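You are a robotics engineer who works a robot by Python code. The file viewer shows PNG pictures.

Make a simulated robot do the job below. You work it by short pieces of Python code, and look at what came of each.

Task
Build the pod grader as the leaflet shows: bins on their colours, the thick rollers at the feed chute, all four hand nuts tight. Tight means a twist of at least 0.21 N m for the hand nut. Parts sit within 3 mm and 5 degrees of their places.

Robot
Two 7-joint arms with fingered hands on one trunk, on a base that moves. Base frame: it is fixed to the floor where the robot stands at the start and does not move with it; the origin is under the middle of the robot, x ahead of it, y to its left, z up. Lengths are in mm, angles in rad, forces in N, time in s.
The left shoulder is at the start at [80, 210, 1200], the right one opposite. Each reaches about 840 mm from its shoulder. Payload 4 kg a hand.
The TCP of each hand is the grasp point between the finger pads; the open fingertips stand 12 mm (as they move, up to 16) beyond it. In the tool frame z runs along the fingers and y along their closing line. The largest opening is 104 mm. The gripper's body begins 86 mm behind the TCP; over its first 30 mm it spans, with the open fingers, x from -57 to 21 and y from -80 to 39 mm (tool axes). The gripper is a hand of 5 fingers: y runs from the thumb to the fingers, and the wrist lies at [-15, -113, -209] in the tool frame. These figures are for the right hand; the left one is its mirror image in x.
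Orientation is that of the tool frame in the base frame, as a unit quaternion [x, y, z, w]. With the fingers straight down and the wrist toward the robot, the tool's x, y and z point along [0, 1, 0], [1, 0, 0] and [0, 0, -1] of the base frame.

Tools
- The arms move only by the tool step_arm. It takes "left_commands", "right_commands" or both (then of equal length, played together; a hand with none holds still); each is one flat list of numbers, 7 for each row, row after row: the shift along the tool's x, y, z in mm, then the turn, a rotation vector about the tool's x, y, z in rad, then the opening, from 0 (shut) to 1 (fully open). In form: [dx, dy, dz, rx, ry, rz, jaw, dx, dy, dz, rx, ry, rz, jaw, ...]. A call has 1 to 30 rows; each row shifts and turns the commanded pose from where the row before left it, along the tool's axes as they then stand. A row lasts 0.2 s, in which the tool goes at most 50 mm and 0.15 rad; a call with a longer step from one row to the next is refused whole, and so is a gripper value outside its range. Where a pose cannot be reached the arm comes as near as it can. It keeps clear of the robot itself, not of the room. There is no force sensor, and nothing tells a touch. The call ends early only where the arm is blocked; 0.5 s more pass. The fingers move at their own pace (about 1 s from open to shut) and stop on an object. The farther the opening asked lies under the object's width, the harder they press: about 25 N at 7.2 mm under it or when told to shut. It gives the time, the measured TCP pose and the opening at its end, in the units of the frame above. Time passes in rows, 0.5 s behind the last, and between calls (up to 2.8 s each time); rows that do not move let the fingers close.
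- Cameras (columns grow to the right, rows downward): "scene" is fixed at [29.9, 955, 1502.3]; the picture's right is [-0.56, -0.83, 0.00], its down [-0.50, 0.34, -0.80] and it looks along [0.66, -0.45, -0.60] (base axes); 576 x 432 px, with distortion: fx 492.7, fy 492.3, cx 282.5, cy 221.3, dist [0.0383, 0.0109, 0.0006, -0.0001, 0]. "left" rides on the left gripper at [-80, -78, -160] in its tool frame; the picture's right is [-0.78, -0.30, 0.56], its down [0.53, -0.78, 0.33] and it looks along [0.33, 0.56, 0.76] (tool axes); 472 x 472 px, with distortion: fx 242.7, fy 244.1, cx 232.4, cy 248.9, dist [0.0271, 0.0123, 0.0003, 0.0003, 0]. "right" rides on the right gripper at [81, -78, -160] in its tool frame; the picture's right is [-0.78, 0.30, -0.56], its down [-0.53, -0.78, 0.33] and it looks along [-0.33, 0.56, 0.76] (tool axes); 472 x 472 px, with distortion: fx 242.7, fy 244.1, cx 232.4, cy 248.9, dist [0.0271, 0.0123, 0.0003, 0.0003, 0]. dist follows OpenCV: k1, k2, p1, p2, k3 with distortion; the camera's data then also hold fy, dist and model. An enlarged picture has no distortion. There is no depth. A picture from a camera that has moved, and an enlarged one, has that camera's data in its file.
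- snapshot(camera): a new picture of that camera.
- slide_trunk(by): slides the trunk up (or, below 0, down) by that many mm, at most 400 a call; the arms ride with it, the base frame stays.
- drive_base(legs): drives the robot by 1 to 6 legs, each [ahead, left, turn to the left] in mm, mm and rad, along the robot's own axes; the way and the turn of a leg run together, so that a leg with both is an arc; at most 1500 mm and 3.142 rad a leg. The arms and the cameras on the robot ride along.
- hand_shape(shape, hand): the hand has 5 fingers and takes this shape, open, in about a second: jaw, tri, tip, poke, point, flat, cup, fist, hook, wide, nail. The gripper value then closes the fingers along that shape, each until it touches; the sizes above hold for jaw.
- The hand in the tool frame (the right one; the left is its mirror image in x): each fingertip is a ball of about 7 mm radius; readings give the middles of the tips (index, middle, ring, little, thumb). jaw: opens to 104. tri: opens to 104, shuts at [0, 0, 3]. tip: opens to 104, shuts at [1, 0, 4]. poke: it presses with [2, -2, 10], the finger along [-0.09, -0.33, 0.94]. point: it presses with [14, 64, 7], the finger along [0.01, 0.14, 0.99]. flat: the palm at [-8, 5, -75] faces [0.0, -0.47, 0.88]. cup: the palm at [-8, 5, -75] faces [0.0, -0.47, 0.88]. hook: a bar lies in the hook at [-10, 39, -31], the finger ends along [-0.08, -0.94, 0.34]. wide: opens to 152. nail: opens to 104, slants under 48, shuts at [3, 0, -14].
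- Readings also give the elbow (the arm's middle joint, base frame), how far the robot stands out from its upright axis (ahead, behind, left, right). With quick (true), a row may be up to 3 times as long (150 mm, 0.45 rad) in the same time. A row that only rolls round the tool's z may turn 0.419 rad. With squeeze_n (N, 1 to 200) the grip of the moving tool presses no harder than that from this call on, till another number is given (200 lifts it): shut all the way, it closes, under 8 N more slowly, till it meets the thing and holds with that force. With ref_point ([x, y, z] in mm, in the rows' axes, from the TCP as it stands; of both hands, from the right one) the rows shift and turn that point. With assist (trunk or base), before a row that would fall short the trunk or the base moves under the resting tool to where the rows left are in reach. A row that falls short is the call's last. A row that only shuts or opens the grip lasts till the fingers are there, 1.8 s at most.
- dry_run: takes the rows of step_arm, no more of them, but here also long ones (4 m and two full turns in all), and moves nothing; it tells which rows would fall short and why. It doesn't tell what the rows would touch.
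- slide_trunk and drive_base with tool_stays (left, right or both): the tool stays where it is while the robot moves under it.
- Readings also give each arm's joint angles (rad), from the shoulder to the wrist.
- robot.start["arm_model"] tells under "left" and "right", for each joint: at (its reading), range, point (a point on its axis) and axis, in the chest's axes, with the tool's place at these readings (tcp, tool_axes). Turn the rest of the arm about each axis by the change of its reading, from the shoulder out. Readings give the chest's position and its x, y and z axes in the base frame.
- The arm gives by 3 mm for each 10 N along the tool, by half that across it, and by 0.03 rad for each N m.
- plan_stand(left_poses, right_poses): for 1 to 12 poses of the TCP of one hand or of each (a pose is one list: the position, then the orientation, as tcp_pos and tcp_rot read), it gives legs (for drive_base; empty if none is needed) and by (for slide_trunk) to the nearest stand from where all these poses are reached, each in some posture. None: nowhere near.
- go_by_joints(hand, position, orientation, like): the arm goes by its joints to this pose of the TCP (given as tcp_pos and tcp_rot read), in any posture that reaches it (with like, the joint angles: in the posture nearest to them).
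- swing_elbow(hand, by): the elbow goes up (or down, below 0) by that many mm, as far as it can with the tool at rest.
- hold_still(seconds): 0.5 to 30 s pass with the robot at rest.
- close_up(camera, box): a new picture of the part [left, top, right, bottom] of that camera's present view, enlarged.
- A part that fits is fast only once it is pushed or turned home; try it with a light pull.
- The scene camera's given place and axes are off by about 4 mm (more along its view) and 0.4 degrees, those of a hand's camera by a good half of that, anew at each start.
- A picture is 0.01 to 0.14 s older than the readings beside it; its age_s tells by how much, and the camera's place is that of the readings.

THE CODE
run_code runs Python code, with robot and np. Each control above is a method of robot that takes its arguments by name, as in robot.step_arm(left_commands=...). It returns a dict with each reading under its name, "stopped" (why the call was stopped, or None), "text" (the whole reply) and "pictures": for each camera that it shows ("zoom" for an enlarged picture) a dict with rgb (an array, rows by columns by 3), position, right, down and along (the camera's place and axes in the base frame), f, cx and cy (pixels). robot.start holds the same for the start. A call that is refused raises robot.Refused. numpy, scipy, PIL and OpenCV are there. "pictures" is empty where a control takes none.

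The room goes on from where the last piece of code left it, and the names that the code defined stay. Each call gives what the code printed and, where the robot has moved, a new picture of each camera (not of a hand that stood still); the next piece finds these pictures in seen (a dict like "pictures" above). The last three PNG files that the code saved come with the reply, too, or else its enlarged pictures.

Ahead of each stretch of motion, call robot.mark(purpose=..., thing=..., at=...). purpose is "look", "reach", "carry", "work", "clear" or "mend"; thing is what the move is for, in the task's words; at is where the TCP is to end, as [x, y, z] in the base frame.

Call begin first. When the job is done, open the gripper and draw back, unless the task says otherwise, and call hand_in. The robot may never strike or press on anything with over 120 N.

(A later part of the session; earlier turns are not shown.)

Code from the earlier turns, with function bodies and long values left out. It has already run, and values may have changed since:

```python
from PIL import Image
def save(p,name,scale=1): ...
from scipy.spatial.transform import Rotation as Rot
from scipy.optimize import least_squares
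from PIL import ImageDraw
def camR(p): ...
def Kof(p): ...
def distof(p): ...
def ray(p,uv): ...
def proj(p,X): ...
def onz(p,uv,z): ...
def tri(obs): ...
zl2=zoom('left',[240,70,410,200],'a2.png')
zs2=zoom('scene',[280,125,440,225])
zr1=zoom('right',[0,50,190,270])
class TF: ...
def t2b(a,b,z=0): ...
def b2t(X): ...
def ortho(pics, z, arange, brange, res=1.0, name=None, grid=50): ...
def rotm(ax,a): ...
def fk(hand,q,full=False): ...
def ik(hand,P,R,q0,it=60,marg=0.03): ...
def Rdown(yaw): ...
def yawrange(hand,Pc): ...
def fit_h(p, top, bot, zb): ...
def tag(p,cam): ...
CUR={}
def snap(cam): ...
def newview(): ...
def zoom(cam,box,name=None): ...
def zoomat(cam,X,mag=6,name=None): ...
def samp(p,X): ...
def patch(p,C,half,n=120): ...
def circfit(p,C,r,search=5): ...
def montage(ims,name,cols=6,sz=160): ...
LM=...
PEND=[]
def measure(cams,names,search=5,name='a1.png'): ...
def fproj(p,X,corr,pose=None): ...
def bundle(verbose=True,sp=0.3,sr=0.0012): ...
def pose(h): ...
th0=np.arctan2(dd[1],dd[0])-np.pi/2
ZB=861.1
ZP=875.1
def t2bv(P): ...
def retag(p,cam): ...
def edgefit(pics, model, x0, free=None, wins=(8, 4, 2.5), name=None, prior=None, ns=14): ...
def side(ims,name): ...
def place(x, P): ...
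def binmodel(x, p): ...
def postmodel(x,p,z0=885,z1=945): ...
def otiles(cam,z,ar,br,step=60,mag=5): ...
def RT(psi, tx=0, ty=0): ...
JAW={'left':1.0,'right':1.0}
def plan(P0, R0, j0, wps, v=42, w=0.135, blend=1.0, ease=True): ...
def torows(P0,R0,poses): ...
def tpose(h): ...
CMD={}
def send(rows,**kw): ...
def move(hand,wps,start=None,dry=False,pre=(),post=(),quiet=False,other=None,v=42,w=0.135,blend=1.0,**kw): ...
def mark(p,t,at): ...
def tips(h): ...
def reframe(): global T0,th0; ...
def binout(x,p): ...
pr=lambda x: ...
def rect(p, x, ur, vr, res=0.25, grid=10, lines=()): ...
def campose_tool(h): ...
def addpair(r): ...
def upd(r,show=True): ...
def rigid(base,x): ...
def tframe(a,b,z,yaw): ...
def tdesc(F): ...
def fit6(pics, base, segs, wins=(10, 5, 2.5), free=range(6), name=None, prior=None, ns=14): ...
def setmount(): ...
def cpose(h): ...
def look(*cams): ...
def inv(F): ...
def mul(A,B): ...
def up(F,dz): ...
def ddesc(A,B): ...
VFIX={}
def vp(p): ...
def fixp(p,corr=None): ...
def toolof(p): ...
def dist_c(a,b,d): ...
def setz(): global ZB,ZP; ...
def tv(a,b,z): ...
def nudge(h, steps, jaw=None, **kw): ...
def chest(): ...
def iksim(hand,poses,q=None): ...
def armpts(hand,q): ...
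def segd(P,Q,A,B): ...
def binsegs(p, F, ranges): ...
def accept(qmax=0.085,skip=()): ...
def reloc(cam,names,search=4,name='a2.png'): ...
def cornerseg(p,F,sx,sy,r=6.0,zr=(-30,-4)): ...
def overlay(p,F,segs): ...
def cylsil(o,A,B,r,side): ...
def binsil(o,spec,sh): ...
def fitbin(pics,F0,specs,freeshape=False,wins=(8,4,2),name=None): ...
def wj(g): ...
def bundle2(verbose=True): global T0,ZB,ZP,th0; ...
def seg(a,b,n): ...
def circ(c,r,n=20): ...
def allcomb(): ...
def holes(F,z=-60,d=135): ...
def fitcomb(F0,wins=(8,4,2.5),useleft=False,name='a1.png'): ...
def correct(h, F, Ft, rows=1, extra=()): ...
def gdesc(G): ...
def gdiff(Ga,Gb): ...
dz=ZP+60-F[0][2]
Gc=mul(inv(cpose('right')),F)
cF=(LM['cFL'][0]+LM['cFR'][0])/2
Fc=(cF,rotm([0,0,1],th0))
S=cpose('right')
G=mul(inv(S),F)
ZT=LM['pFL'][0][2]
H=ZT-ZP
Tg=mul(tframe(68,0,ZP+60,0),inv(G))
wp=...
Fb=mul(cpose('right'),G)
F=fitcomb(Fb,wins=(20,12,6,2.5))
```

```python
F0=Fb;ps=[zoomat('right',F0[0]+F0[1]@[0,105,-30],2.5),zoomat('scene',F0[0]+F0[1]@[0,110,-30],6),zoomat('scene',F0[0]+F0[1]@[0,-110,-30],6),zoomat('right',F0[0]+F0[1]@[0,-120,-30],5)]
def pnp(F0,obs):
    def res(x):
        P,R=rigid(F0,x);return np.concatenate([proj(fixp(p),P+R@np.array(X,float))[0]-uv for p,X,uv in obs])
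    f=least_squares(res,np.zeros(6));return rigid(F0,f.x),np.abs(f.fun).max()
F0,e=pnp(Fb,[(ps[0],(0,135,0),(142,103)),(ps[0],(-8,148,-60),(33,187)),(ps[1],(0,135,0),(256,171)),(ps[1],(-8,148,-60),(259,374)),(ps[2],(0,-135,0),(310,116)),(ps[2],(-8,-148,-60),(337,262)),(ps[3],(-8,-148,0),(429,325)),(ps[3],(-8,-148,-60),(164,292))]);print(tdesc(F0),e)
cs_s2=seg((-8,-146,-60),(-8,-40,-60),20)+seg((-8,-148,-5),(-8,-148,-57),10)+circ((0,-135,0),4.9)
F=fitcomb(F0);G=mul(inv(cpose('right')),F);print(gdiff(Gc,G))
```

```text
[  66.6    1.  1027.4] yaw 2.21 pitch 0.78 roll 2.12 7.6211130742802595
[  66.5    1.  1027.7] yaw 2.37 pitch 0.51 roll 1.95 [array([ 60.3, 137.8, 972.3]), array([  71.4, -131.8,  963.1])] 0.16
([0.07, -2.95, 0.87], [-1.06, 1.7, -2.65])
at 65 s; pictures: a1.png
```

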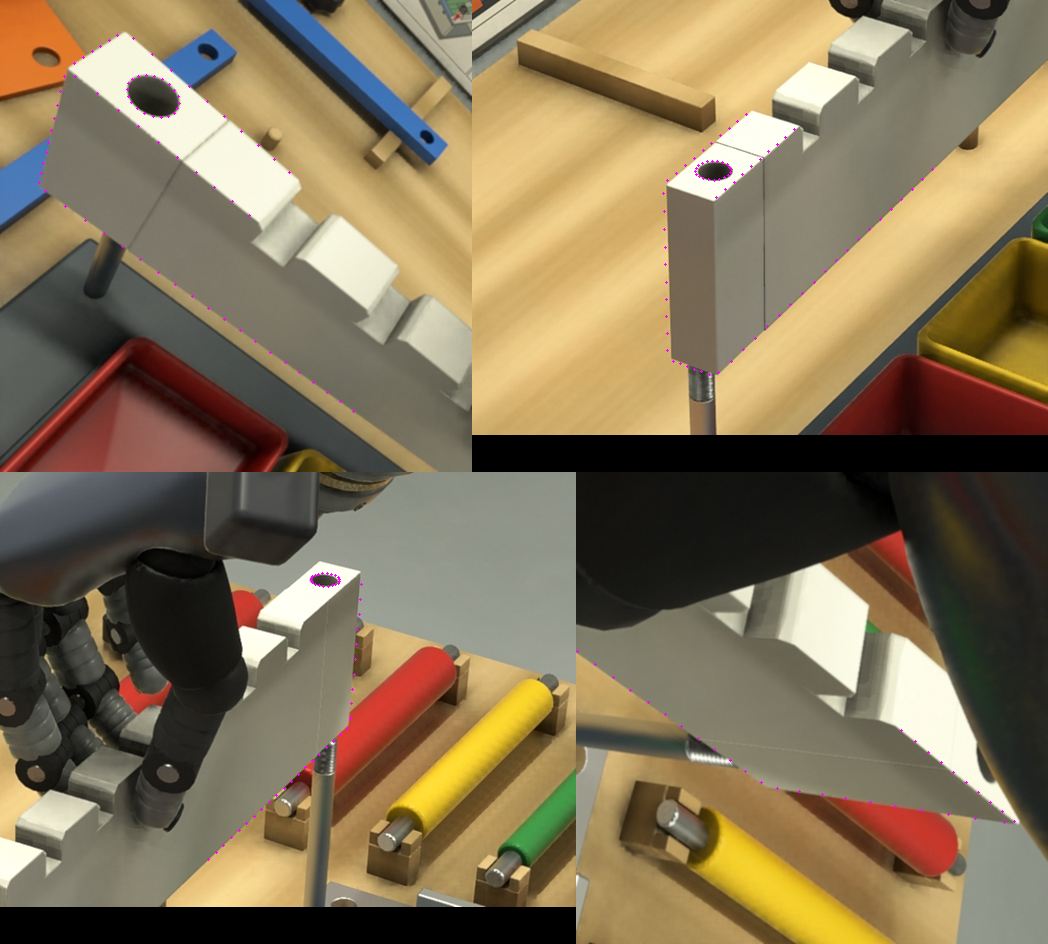

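```python
mark('carry','side comb',Tg[0]);G1=G;nudge('right',[(0,0,3,0)]) if False else None
correct('right',F,tframe(68,0,ZT+64,0),rows=3);look('right','scene');print(tips('right'))
reloc('right',['pNL','b1F','b1N','b2R','chR','chL'])
Fb=mul(cpose('right'),G);print(tdesc(Fb));F=fitcomb(Fb,wins=(14,8,4,2.5));G=mul(inv(cpose('right')),F);print(gdiff(G1,G))
```

```text
right [  70.7    9.9 1016.6] psi 3.95 tilt [-0.41, -7.84] gap 4.9 q [0.18, 1.77, -1.66, 1.6, 1.1, -1.46, 1.35] t 66.2 | off [-1.9  0.6  0.7]
[[  7.3  10.5   5.5]
 [-12.    8.6   3.2]
 [-28.4   8.1   0.5]
 [-42.7   4.6 -11.9]
 [ -0.8 -15.1   3.1]]
reloc right ['b1F', 'b2R', 'chR'] [ 0.8  0.6 -0.4]
[  67.9   -1.2 1026.8] yaw 0.09 pitch 0.15 roll 0.05
[  69.3   -1.8 1026.8] yaw -0.98 pitch 1.54 roll -0.69 [array([ 69.9, 132.5, 965.2]), array([  65.4, -137.5,  968.5])] 0.14
([-0.7, 1.26, 0.09], [1.58, -0.63, 0.85])
at 66 s; pictures: scene, a2.png, a1.png
```

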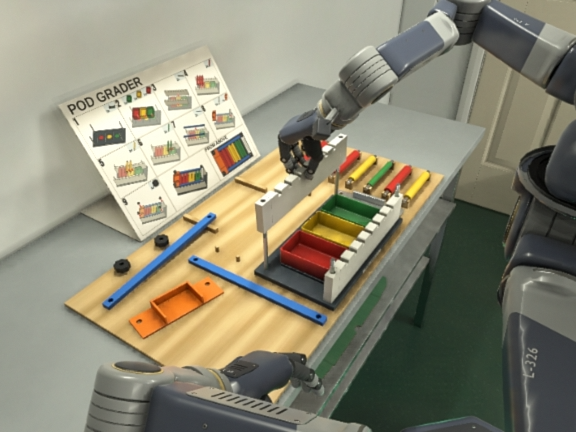

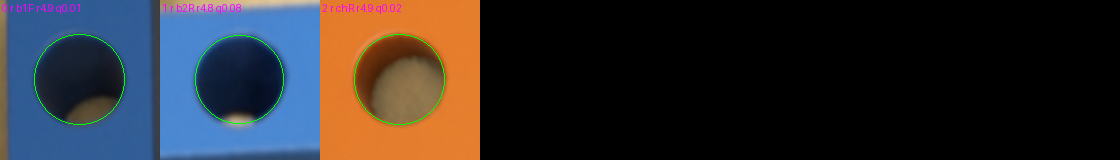

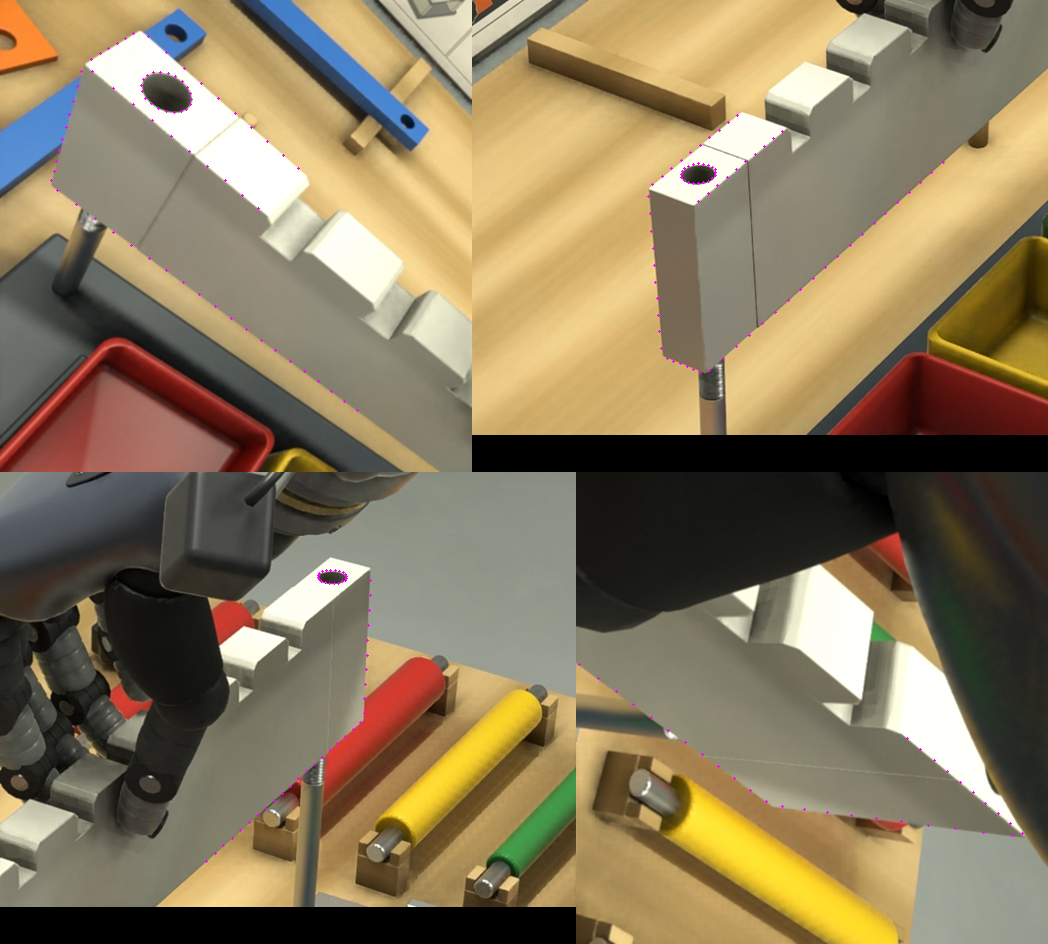

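```python
G1=G;correct('right',F,tframe(68,0,ZT+62.5,0),rows=2);look('right','scene');print(tips('right'))
reloc('right',['b1F','b2R','chR','b2L'])
Fb=mul(cpose('right'),G);print(tdesc(Fb));F=fitcomb(Fb,wins=(14,8,4,2.5));G=mul(inv(cpose('right')),F);print(gdiff(G1,G))
```

```text
right [  71.8   10.4 1014.2] psi 4.67 tilt [-2.18, -7.54] gap 4.8 q [0.19, 1.77, -1.66, 1.63, 1.06, -1.44, 1.37] t 66.9 | off [ 0.3 -0.8 -0.4]
[[  7.3  10.5   5.5]
 [-12.    8.6   3.2]
 [-27.9   6.8   0.8]
 [-42.7   4.6 -11.9]
 [ -0.8 -15.1   3.1]]
reloc right ['b1F', 'b2R', 'chR'] [-0.2 -0.1  0. ]
[  68.4   -0.6 1026.1] yaw -0.01 pitch -0.18 roll -0.15
[  68.1   -0.2 1026.2] yaw -0.61 pitch -0.64 roll -0.80 [array([ 70.2, 134. , 964.3]), array([  67.3, -136. ,  968.1])] 0.14
([0.44, -0.34, -0.16], [-0.31, -0.71, 0.63])
at 67 s; pictures: scene, a2.png, a1.png
```

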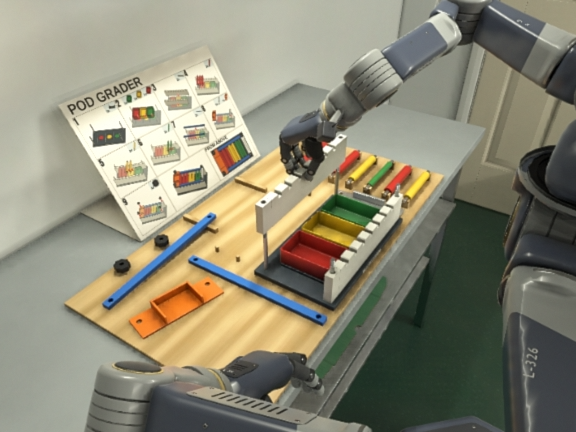

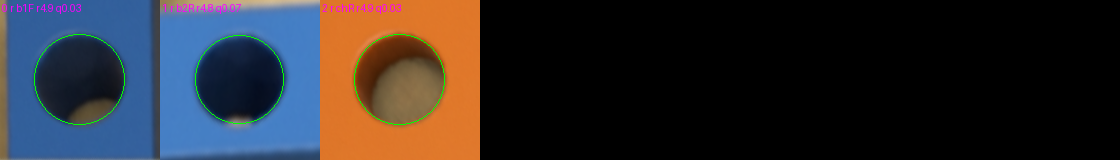

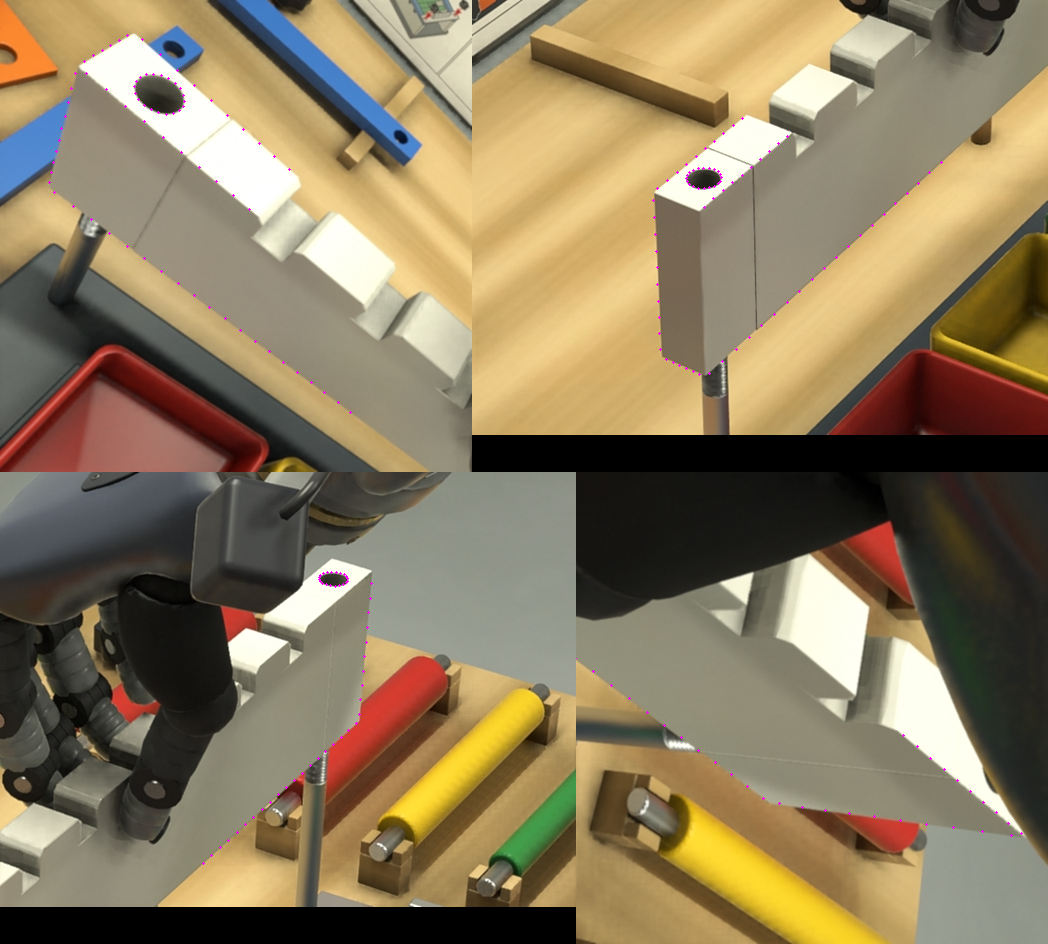

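```python
G1=G;correct('right',F,tframe(68,0,ZT+62.3,0.2),rows=1,extra=(-2,-2.5,-3.5));look('right','scene');print(tips('right'))
reloc('right',['b1F','b2R','chR','b2L'])
Fb=mul(cpose('right'),G);print(tdesc(Fb));F=fitcomb(Fb,wins=(14,8,4,2.5));G=mul(inv(cpose('right')),F);print(gdiff(G1,G))
```

```text
right [  70.2   11.6 1006.2] psi 5.86 tilt [-1.67, -6.61] gap 4.8 q [0.2, 1.74, -1.66, 1.64, 1.05, -1.41, 1.36] t 68.0 | off [-0.9  0.   0.5]
[[  7.3  10.5   5.5]
 [-12.    8.6   3.2]
 [-29.1   7.3   1. ]
 [-42.7   4.6 -11.9]
 [  0.2 -15.5   3.6]]
reloc right ['b1F', 'b2R', 'chR'] [ 0.  -0.5  0.3]
[  68.3    1.  1016.9] yaw 0.35 pitch 0.02 roll 0.02
[  68.     1.  1017.1] yaw -0.28 pitch -0.17 roll 0.09 [array([ 68.8, 136.1, 957.3]), array([  67.5, -133.9,  956.9])] 0.14
([0.0, -0.3, -0.21], [-0.12, 0.03, 0.65])
at 68 s; pictures: scene, right, a2.png, a1.png
```

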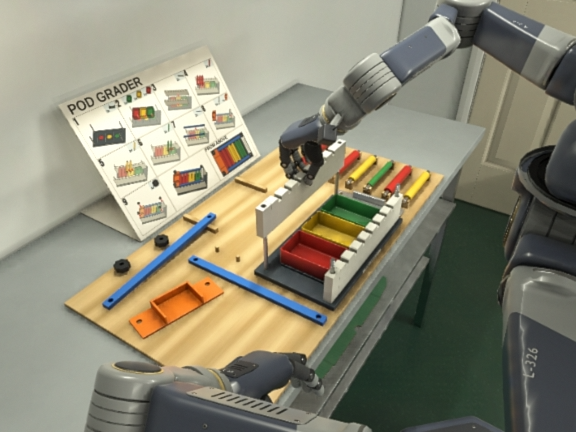

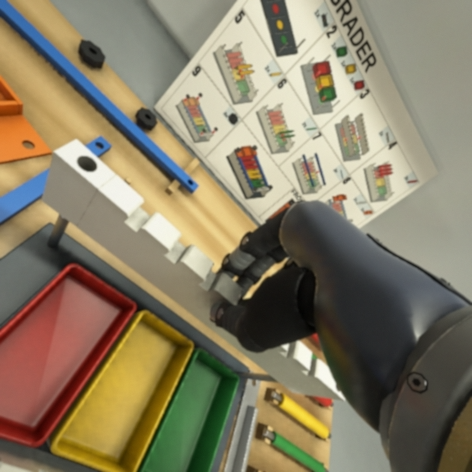

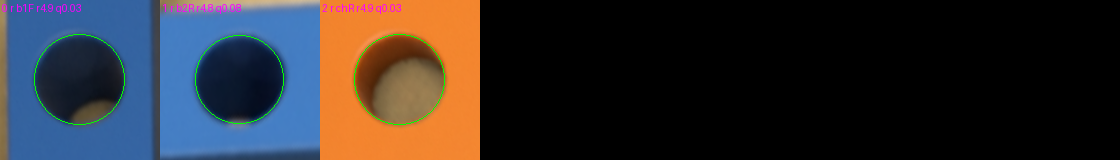

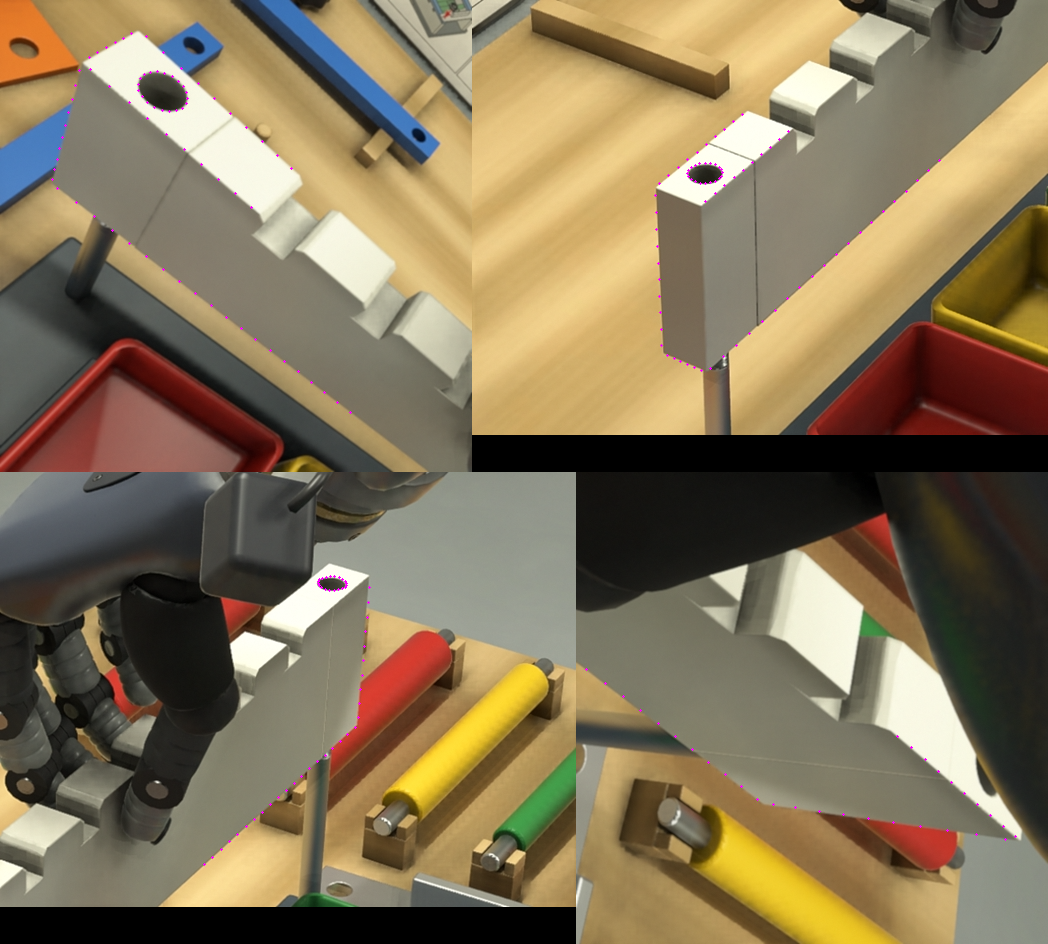

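```python
dz=ZP+60-F[0][2];print(dz)
mark('carry','side comb',Tg[0]);nudge('right',[(0,-.8,dz*.07,0)]+[(0,0,dz*k,0) for k in(.13,.17,.17,.17,.15,.09,.05)]);look('right','scene')
reloc('right',['pFL','b1F','b2R','chR'])
Fb=mul(cpose('right'),G);print(tdesc(Fb));F=fitcomb(Fb);print(ZP+60)
zoom('scene',[285,130,440,230],'a3.png')
```

```text
-83.69934213747206
right [ 70.3  11.7 924.3] psi 5.97 tilt [-1.35, -6.53] gap 4.8 q [0.18, 1.58, -1.82, 1.62, 0.87, -1.31, 1.47] t 70.1 | off [-0.8  0.9  2.3]
reloc right ['pFL', 'b1F', 'b2R', 'chR'] [ 0.1 -1.3  0.4]
[ 68.1  -0.4 933.5] yaw -0.11 pitch -0.11 roll 0.16
[ 67.9  -0.3 933.5] yaw -0.33 pitch -0.23 roll 0.04 [array([ 68.9, 134.7, 873.5]), array([  67.4, -135.3,  873.4])] 0.14
933.4473561572676
at 70 s; pictures: scene, right, a2.png, a1.png, a3.png
```

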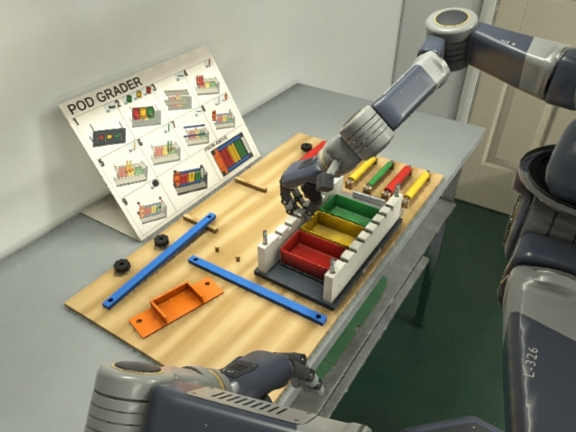

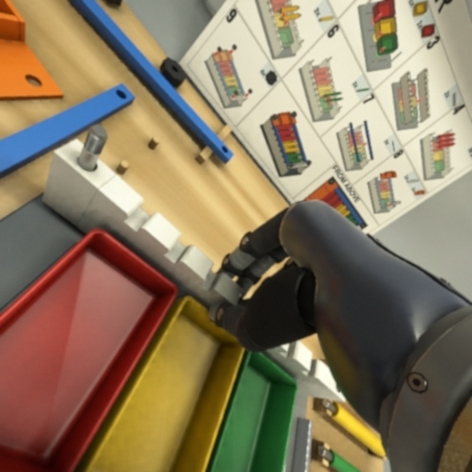

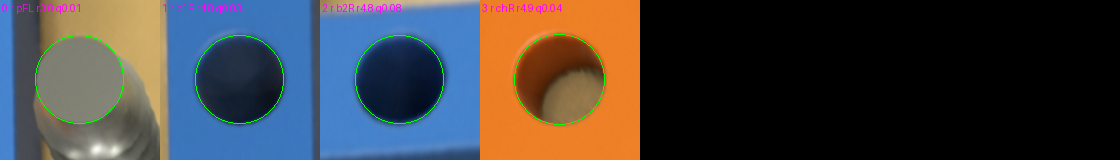

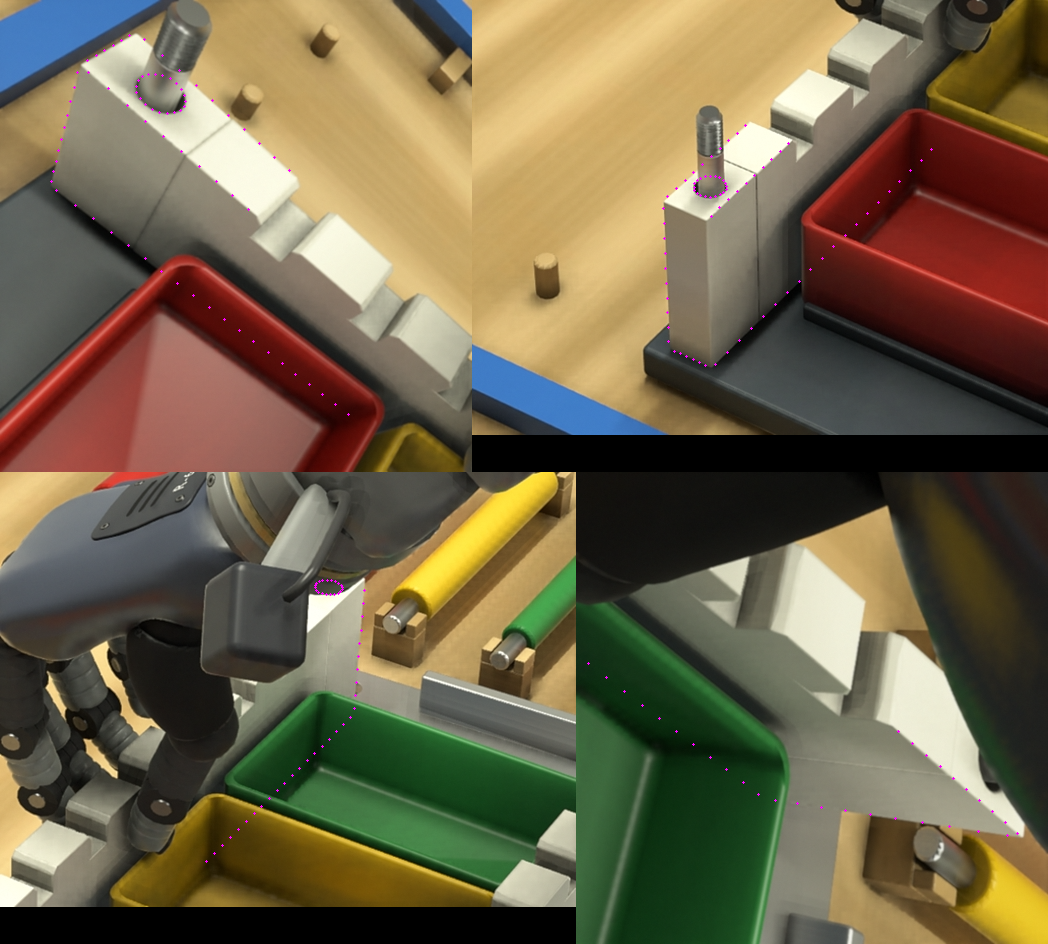

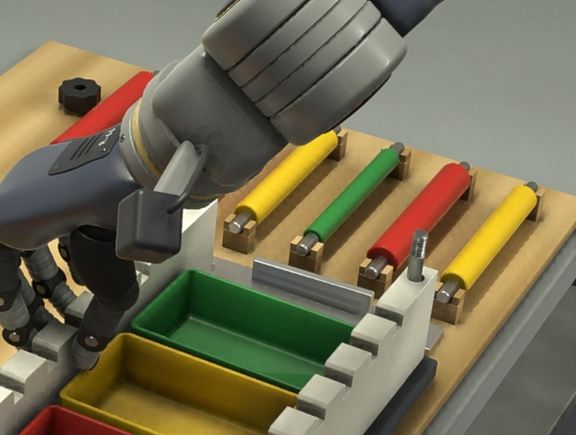

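```python
zr1_=dict(tag(zr1,'right'),view=1);zl2_=dict(tag(zl2,'left'),view=1);zs2_=retag(zs2,'scene')
zr1_,zl2_,zs2_=[fixp(p) for p in(zr1_,zl2_,zs2_)]
E=[((68,181),(187,70),(171,99),(363,152)),((128,205),(174,108),(225,116),(359,186)),((184,222),(160,150),(285,133),(353,225)),((249,239),(144,196),(342,150),(348,267)),((313,264),(127,246),(403,169),(342,313)),((381,284),(107,302),(467,187),(336,359)),((451,307),(86,364),(533,206),(330,412))]
for e in E: print(b2t(tri([(zs2_,e[0]),(zr1_,e[1])])[0]),b2t(tri([(zs2_,e[2]),(zr1_,e[3])])[0]))
```

```text
[ 208.3 -207.   880.6] [ 210.5 -352.6  877.9]
[ 162.1 -206.6  879.1] [ 166.5 -353.   877.4]
[ 118.7 -206.7  879.1] [ 118.2 -352.1  878.7]
[  71.  -206.9  882. ] [  73.9 -353.   877.4]
[  26.  -206.5  880. ] [  27.8 -353.5  876.3]
[ -20.7 -206.2  881.8] [ -17.9 -353.1  877.8]
[ -66.6 -206.3  881.9] [ -64.  -353.9  877.6]
at 70 s; pictures: none, as the robot has not moved
```

```python
ROL={}
names=['R1','G1','R2','Y1','G2','R3','Y2'];A0=[210,164,118,72,26,-20,-66];R0_=[11,7,11,9,7,11,9]
def rolmodel(x,p):
    # x: a, z, yaw, r
    c,s=np.cos(np.radians(x[2])),np.sin(np.radians(x[2]));A=t2b(x[0]-s*48,-280+48*c,x[1]);B=t2b(x[0]+s*48,-280-48*c,x[1]);n=tv(1,0,0)
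    d=A-p['position'];ax=(B-A)/96;sd=np.cross(ax,d)
    return [cylsil(p['position'],A,B,x[3],sd),cylsil(p['position'],A,B,x[3],-sd)]
for n,a,r in zip(names,A0,R0_):
    x,q=edgefit([zr1_,zl2_,zs2_],rolmodel,[a,879,0,r],wins=(6,3,2));ROL[n]=x;print(n,x.round(2).tolist(),round(q,2))
side([rect(zr1_,[0,0,879,0],(-90,240),(-370,-190),0.3,grid=10)],'a1.png')
zn=zoomat('scene',t2b(-76,70,925),6)
U=np.arange(110,20,-0.1);Z=np.arange(940,910,-0.1);UU,ZZ=np.meshgrid(U,Z)
im=Image.fromarray(np.clip(samp(zn,t2bv(np.stack([np.full_like(UU,-76.7),UU,ZZ],-1))),0,255).astype(np.uint8));dr=ImageDraw.Draw(im)
for zz in range(912,940,2): dr.text((0,(940-zz)*10-5),'-%d'%zz,fill=(255,0,255))
for b in range(22,110,2): dr.line([((110-b)*10,0),((110-b)*10,6+6*(b%10==0))],fill=(255,0,255))
im.save('a2.png')
```

```text
R1 [212.53, 879.75, 0.08, 8.28] 0.47
G1 [166.16, 877.4, 0.02, 6.67] 0.13
R2 [113.72, 885.71, -0.12, 10.46] 0.09
Y1 [72.74, 878.6, 0.06, 8.77] 0.19
G2 [25.93, 880.14, -0.02, 6.73] 0.07
R3 [-19.01, 878.25, -0.01, 10.5] 0.18
code57:5: RuntimeWarning: invalid value encountered in sqrt
  n=n*np.sqrt(1-(r/D)**2)-d*r/D;return [A+n*r,B+n*r]
Y2 [-65.09, 878.73, -0.03, 8.82] 0.16
at 70 s; pictures: a1.png, a2.png
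```

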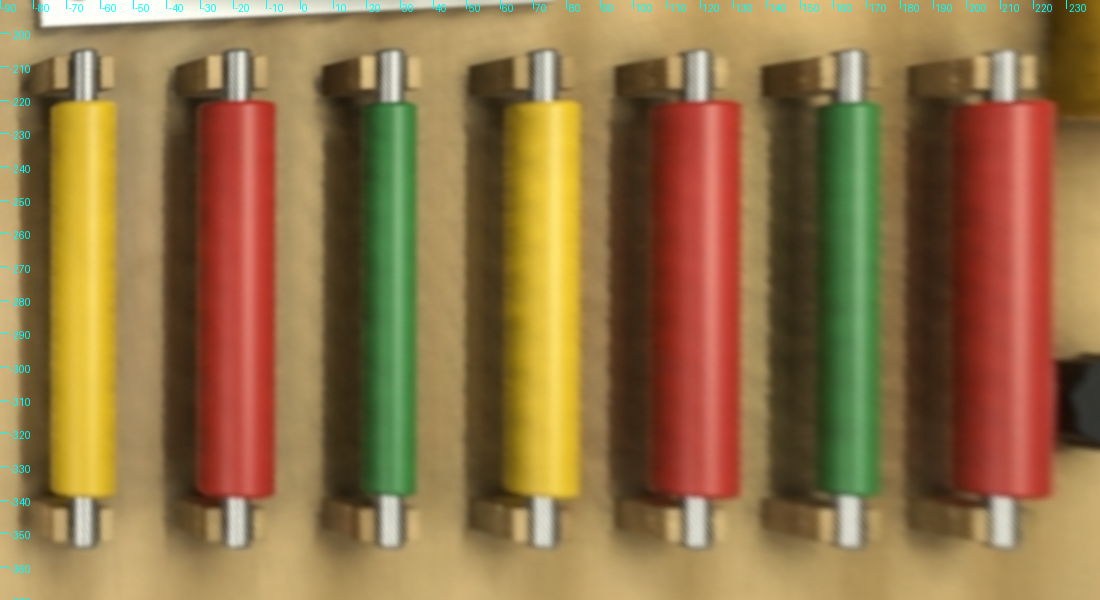

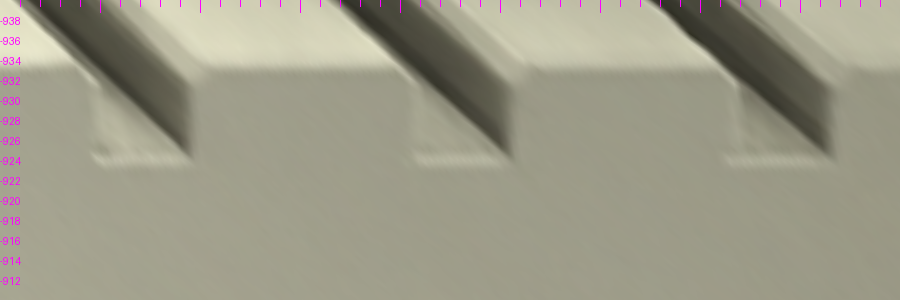

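```python
RA={'R1':211,'G1':165,'R2':119,'Y1':73,'G2':27,'R3':-19,'Y2':-65};RR={'R':10.5,'Y':8.8,'G':6.75};ZR=ZB+19;ZA=ZP+54
def pickpose(n): return t2b(RA[n],-279.5+4,ZR+2.3),RT(4,0,2)
def placepose(G,b,z,tx=28,a=-0.4,psi=-86):
    # G: roller (centre, frame with x along its axis) in the hand
    R=RT(psi,tx,0);ax=R@G[1][:,0];want=tv(1,0,0)*np.sign(ax@tv(1,0,0));R=Rot.align_vectors([want],[ax])[0].as_matrix()@R
    return t2b(a,b,z)-R@G[0],R
S=CMD['right'];Pg,Rg=pickpose('R1')
G0=mul(inv((Pg,Rg)),tframe(RA['R1'],-279.5,ZR,90))
for b in(96,-96):
  for tx,psi in((28,-86),(-28,94)):
    Tg=placepose(G0,b,ZA,tx,psi=psi)
    wp=[(S[0]+[0,0,70],S[1],.22),(Pg+[0,0,90],Rg,.22),(Pg,Rg,.22),(Pg+[0,0,100],Rg,.1),(up(Tg,70)[0],Tg[1],.1),(Tg[0],Tg[1],.1)]
    ps_=[(w[0],w[1],w[2]) for w in wp]
    print(b,tx,robot.dry_run(right_commands=[float(x) for r in torows(*S,ps_) for x in r])['text'][:300].split('\n')[0]);print(iksim('right',plan(*S,1,wp))[-1])
```

```text
96 28 every row is in reach
(array([-0.1,  1.5, -1.6,  1.3,  1.4, -1.7,  2.9]), True)
96 -28 every row is in reach
(array([ 0.5,  1. , -1.4,  1.4,  1.9, -0.9, -1.1]), True)
-96 28 every row is in reach
(array([ 0.5,  1.6, -1.7,  1.7,  1.4, -1.6,  2.7]), True)
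-96 -28 every row is in reach
(array([ 1. ,  1. , -1.4,  1.5,  2.1, -1.3, -1.4]), True)
at 70 s; pictures: scene
```

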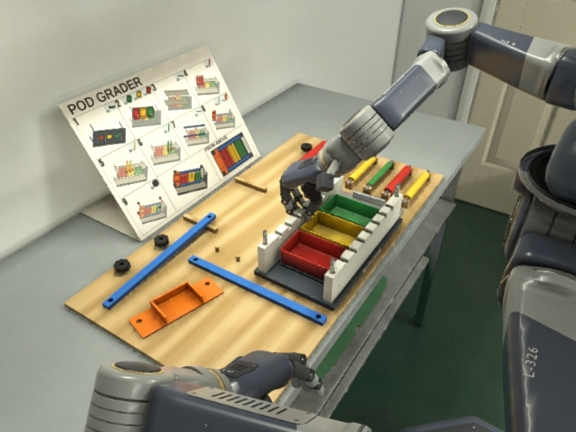

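```python
S=CMD['right'];mark('clear','side comb',S[0]+[0,0,30]);send({'right':[[0]*6+[wj(32)]]},squeeze_n=200)
Pg,Rg=pickpose('R1')
wp=[(S[0]+[0,0,40],S[1],wj(33),24),(S[0]+tv(45,-50,70),S[1],wj(33)),(Pg+tv(-20,50,95),Rg,wj(33)),(Pg+[0,0,50],Rg,wj(33),35),(Pg+[0,0,26],Rg,wj(33),20)]
mark('reach','red roller',Pg);move('right',wp,start=S);look('right','scene');print(tips('right'))
LM['kR']=(t2b(254,-315,ZB+16),3.5)
reloc('right',['eF','pFR']);print(ddesc(cpose('right'),CMD['right']))
z=zoomat('right',t2b(211,-250,ZR),2);zs=zoomat('scene',t2b(200,-275,895),6)
side([z,zs,rect(z,[211,-279.5,ZR,90],(-80,80),(-30,30),0.25,lines=[(-59,-10.5,59,10.5)])],'a1.png')
```

```text
right [ 206.  -276.4  903.5] psi 3.91 tilt [-0.17, 2.12] gap 34.2 q [0.8, 1.46, -1.71, 1.18, 1.29, -0.78, 0.44] t 74.4 | off [-5.  -0.9 -3.2] [-0.17, 0.12, 0.09]
[[  5.7  23.4   4.8]
 [-11.   23.1   3.9]
 [-27.7  24.3   0.8]
 [-41.3  25.8 -13. ]
 [  1.  -25.1   2.3]]
reloc right [] [0. 0. 0.]
(array([-3.3, -0.7, -2.8]), [-0.05, 0.01, -0.03])
at 74 s; pictures: scene, right, a2.png, a1.png
```

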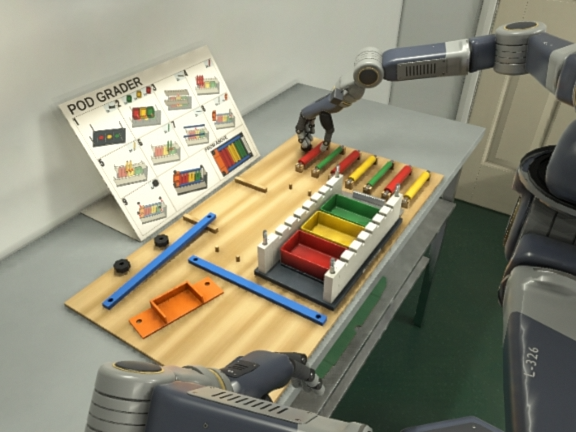

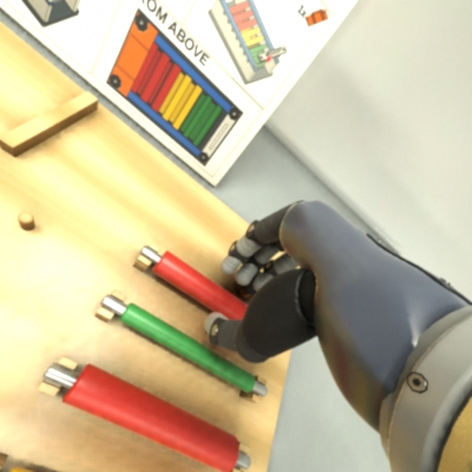

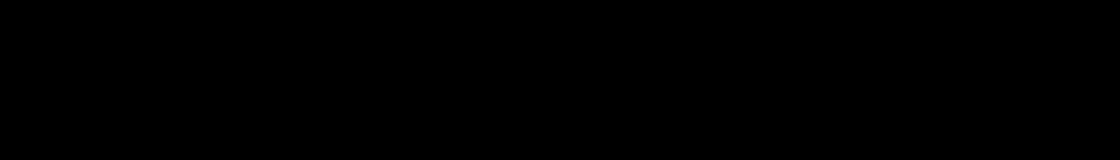

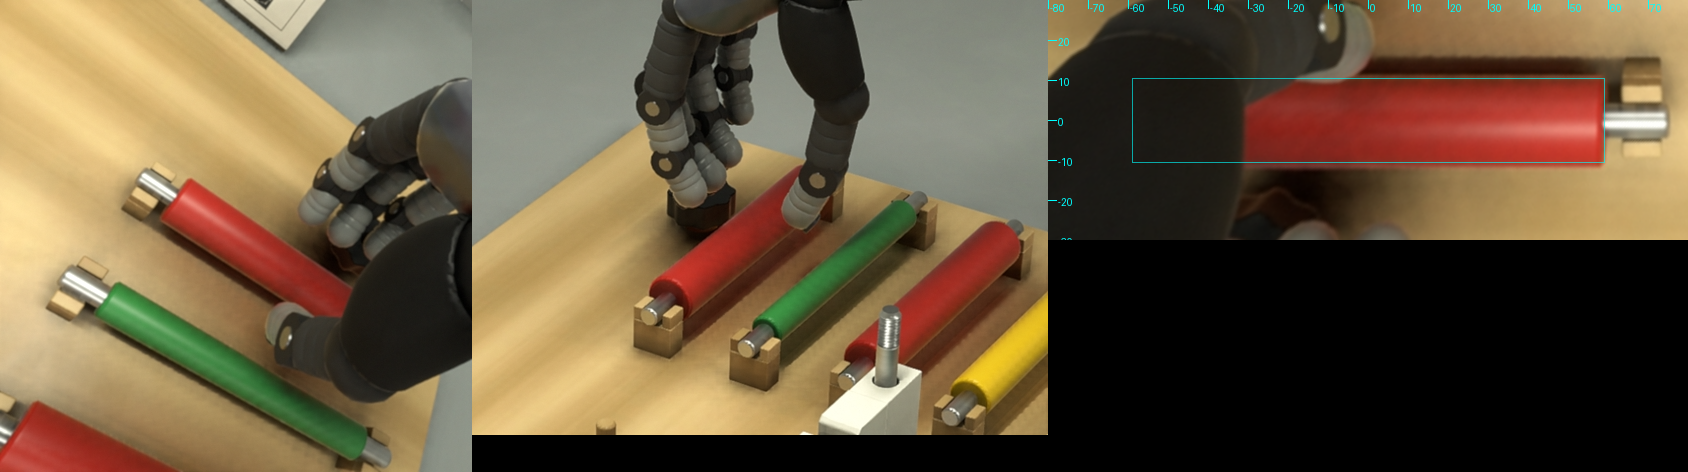

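```python
def mpose(h):
    # best guess of the hand's pose: relocated camera if there is one, else the mean of camera and reading
    C=cpose(h)
    if (h,CUR[h]['view']) in VFIX: return C
    P=pose(h);return (C[0]+P[0])/2,Rot.from_matrix([C[1],P[1]]).mean().as_matrix()
def rolsegs(p,F,r,spec):
    o=F[1].T@(fixp(p)['position']-F[0]);out=[];sd=np.cross([1,0,0],o)
    for kind,lo,hi in spec:
        if kind in('body','axle'):
            for s in(1,-1): out+=seg(*cylsil(o,(lo,0,0),(hi,0,0),r if kind=='body' else 4,s*sd),max(4,int(abs(hi-lo)/3)))
        else:   # end rim at x=lo with radius hi: the arc that is an outline
            d=o*[0,1,1];d/=np.linalg.norm(d);e=np.cross([1,0,0],d);facing=(o[0]-lo)*np.sign(lo)>0;sg=-1 if facing and kind=='end' else 1
            for t in list(np.linspace(-1.15,-.55,5))+list(np.linspace(.55,1.15,5))+([] if sg<0 else [-.3,0,.3]):
                out.append([np.array([lo,0,0])+hi*(sg*d*np.cos(t+k)+e*np.sin(t+k)) for k in(-.01,.01)])
    return out
def pickroller(n,b,hover=16):
    global G,Tg
    r=RR[n[0]];Pg,Rg=pickpose(n);j=wj(2*r-5.5)
    mark('reach',{'R':'red','Y':'yellow','G':'green'}[n[0]]+' roller',Pg)
    move('right',[(Pg,Rg,wj(2*r+11),14)],start=mpose('right'),post=(j,));print(tips('right').tolist());look('right')
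    S=mpose('right');G=mul(inv(S),tframe(RA[n],-279.5,ZR,90));G=(G[0]*[1,0,1],G[1]);print('G',G[0])
    Tg=placepose(G,b,ZA);j=JAW['right']
    wp=[(S[0]+[0,0,45],S[1],j,22),(S[0]+tv(-.1*RA[n],25,108),S[1],j),(up(Tg,66)[0]+tv(0,-15,0),Tg[1],j),(up(Tg,r+hover-6)[0],Tg[1],j,18)]
    mark('carry',{'R':'red','Y':'yellow','G':'green'}[n[0]]+' roller',Tg[0]);move('right',wp,start=S);look('right','scene');print(tips('right').tolist())
pickroller('R1',96)
reloc('right',['pFL','pNL','pFR','pNR','b1F','b1N'])
Fb=mul(cpose('right'),G);print(tdesc(Fb))
z=zoomat('right',Fb[0]+tv(35,0,0),2.5);zs=zoomat('scene',Fb[0],5)
side([overlay(p,Fb,[s for s in rolsegs(p,Fb,10.5,[('body',-57,57),('end',59,10.5),('end',-59,10.5)])]) for p in(z,zs)],'a1.png')
```

```text
right [ 211.  -276.   882.5] psi 4.00 tilt [-0.03, 1.91] gap 17.5 q [0.78, 1.41, -1.72, 1.14, 1.26, -0.75, 0.44] t 76.3 | off [-0.  -0.5  1.8] [-0.03, -0.09, -0.0]
[[6.7, 15.4, 3.4], [-11.1, 14.5, 3.7], [-28.3, 11.6, 0.3], [-41.4, 11.9, -11.4], [0.9, -17.0, 2.7]]
G [-4.2 -0.   3.9]
right [  5.5  95.7 954.5] psi -87.34 tilt [28.22, 3.21] gap 13.8 q [-0.09, 1.59, -1.58, 1.29, 1.5, -1.7, 2.9] t 80.7 | off [1.8 1.4 2.9] [0.43, -0.22, 0.12]
[[6.1, 14.6, 4.1], [-11.2, 15.0, 4.7], [-28.6, 13.9, 0.4], [-42.6, 19.0, -12.0], [0.9, -15.8, 2.2]]
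reloc right ['pFL', 'pNL', 'pFR', 'pNR', 'b1N'] [-0.2  0.4 -0.2]
[  2.1  97.6 952.4] yaw 0.06 pitch 0.37 roll 28.32
at 81 s; pictures: scene, right, a2.png, a1.png
```

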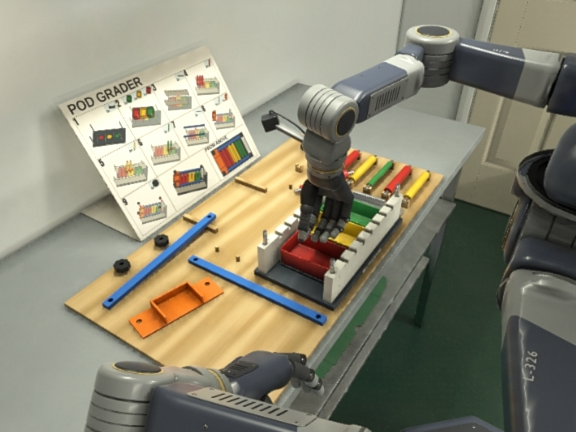

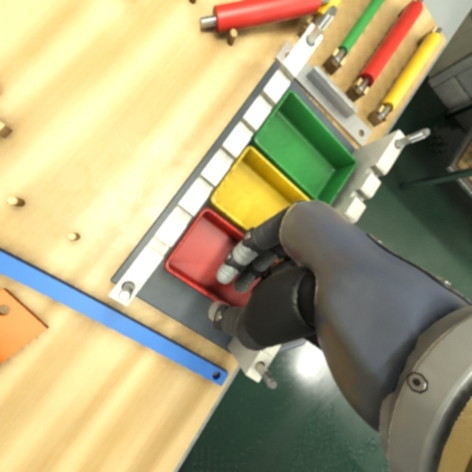

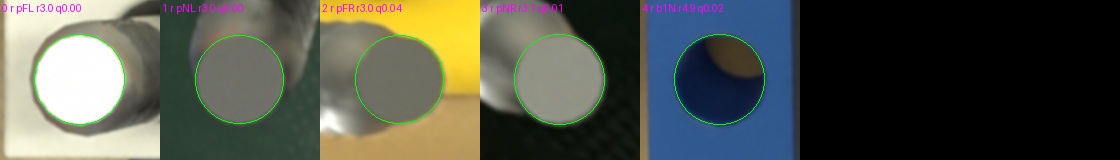

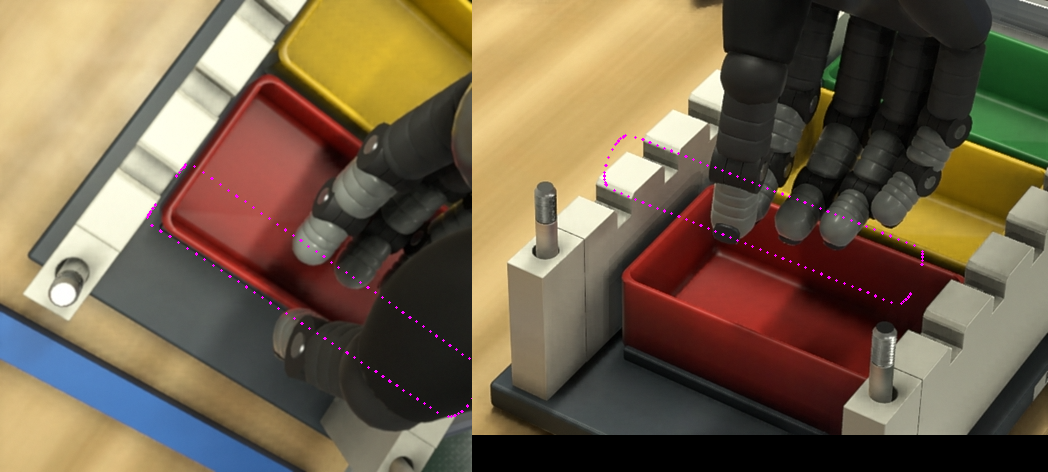

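```python
look()
z=zoom('right',[180,0,340,120]);z2=zoom('right',[310,0,472,150]);zs=zoom('scene',[270,125,390,215]);zl=zoom('left',[40,110,190,220])
side([z,z2,zs,zl],'a1.png')
```

```text
at 81 s; pictures: a1.png
```

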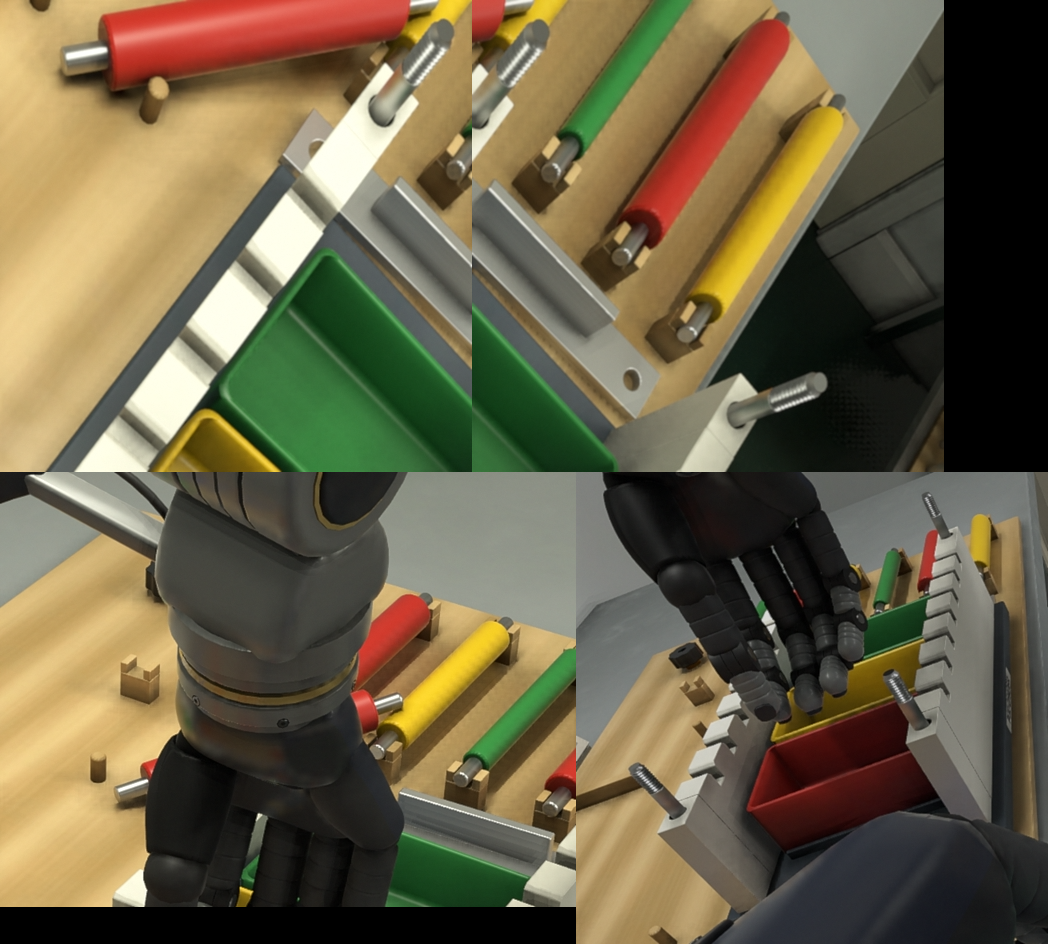

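```python
reloc('right',['pFL','pNL','pFR','pNR','b1N'])
z,z2,zs=[fixp(p) for p in(z,z2,zs)]
A,e=tri([(z,(68,60)),(zs,(121,322))]);print(b2t(A),e)
o,d=ray(zs,(398,227));t=np.roots([1,2*d@(o-A),(o-A)@(o-A)-149**2]);print([b2t(o+k*d) for k in t],[proj(z,o+k*d) for k in t])
```

```text
reloc right ['pFL', 'pNL', 'pFR', 'pNR', 'b1N'] [-0.1  0.3 -0.2]
[ 165.1 -121.2  865.8] [0.11259645616152744, 0.11259645616158596]
[array([  79.8, -241.7,  885.9]), array([  42.2, -157.5,  941.8])] [array([[429.1, -13.1]]), array([[490. , 105.2]])]
at 81 s; pictures: a2.png
```

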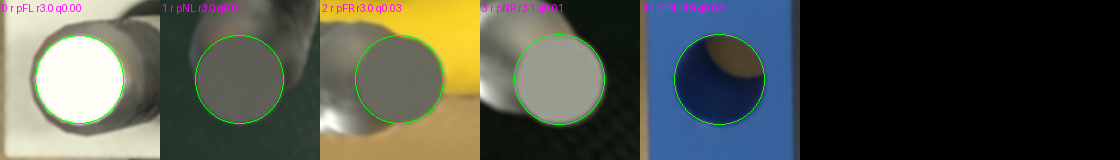

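```python
def axframe(A,B):
    x=(A-B)/np.linalg.norm(A-B);y=np.cross([0,0,1],x);y/=np.linalg.norm(y);return (A+B)/2,np.array([x,y,np.cross(x,y)]).T
Fr=axframe(A,t2b(78,-239,889));print(tdesc(Fr))
def ongrip(Fr,off,tx,dz=0):
    R=Fr[1]@np.diag([1,-1,-1.])@rotm([1,0,0],np.radians(tx))@rotm([0,0,1],np.radians(-4))@rotm([0,1,0],np.radians(2));return Fr[0]+Fr[1][:,0]*off+R[:,2]*dz,R
Pg,Rg=ongrip(Fr,20,12);print(b2t(Pg));S=mpose('right')
wp=[(S[0]+tv(5,-10,45),S[1],wj(30),30),(Pg+tv(0,15,125),Rg,wj(34)),(Pg+[0,0,45],Rg,wj(34),28)]
move('right',wp,start=S,dry=True)
mark('mend','red roller',Pg);move('right',wp,start=S);look('right','scene')
reloc('right',['pFR','eF'])
z=zoomat('right',Fr[0]+Fr[1][:,0]*30,2.2);zs=zoomat('scene',Fr[0],6)
side([overlay(p,Fr,rolsegs(p,Fr,10.5,[('body',-57,57),('end',59,10.5),('end',-59,10.5)])) for p in(z,zs)],'a1.png')
```

```text
[ 121.6 -180.1  877.4] yaw 53.50 pitch 8.98 roll -0.00
[ 133.3 -164.2  874.3]
right 13 rows: every row is in reach
right fingertips at the last pose, as now bent (base frame): [[803.0, 349.0, 911.0], [800.0, 333.0, 912.0], [798.0, 316.0, 918.0], [801.0, 303.0, 930.0], [774.0, 349.0, 918.0]]
right [ 132.5 -163.1  915.9] psi -33.19 tilt [12.38, -6.3] gap 31.3 q [0.42, 1.59, -1.8, 1.28, 1.21, -1.41, 1.48] t 83.8 | off [-0.8  1.1 -3.4] [-0.12, -0.09, 0.23]
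reloc right [] [0. 0. 0.]
at 84 s; pictures: scene, right, a2.png, a1.png
```

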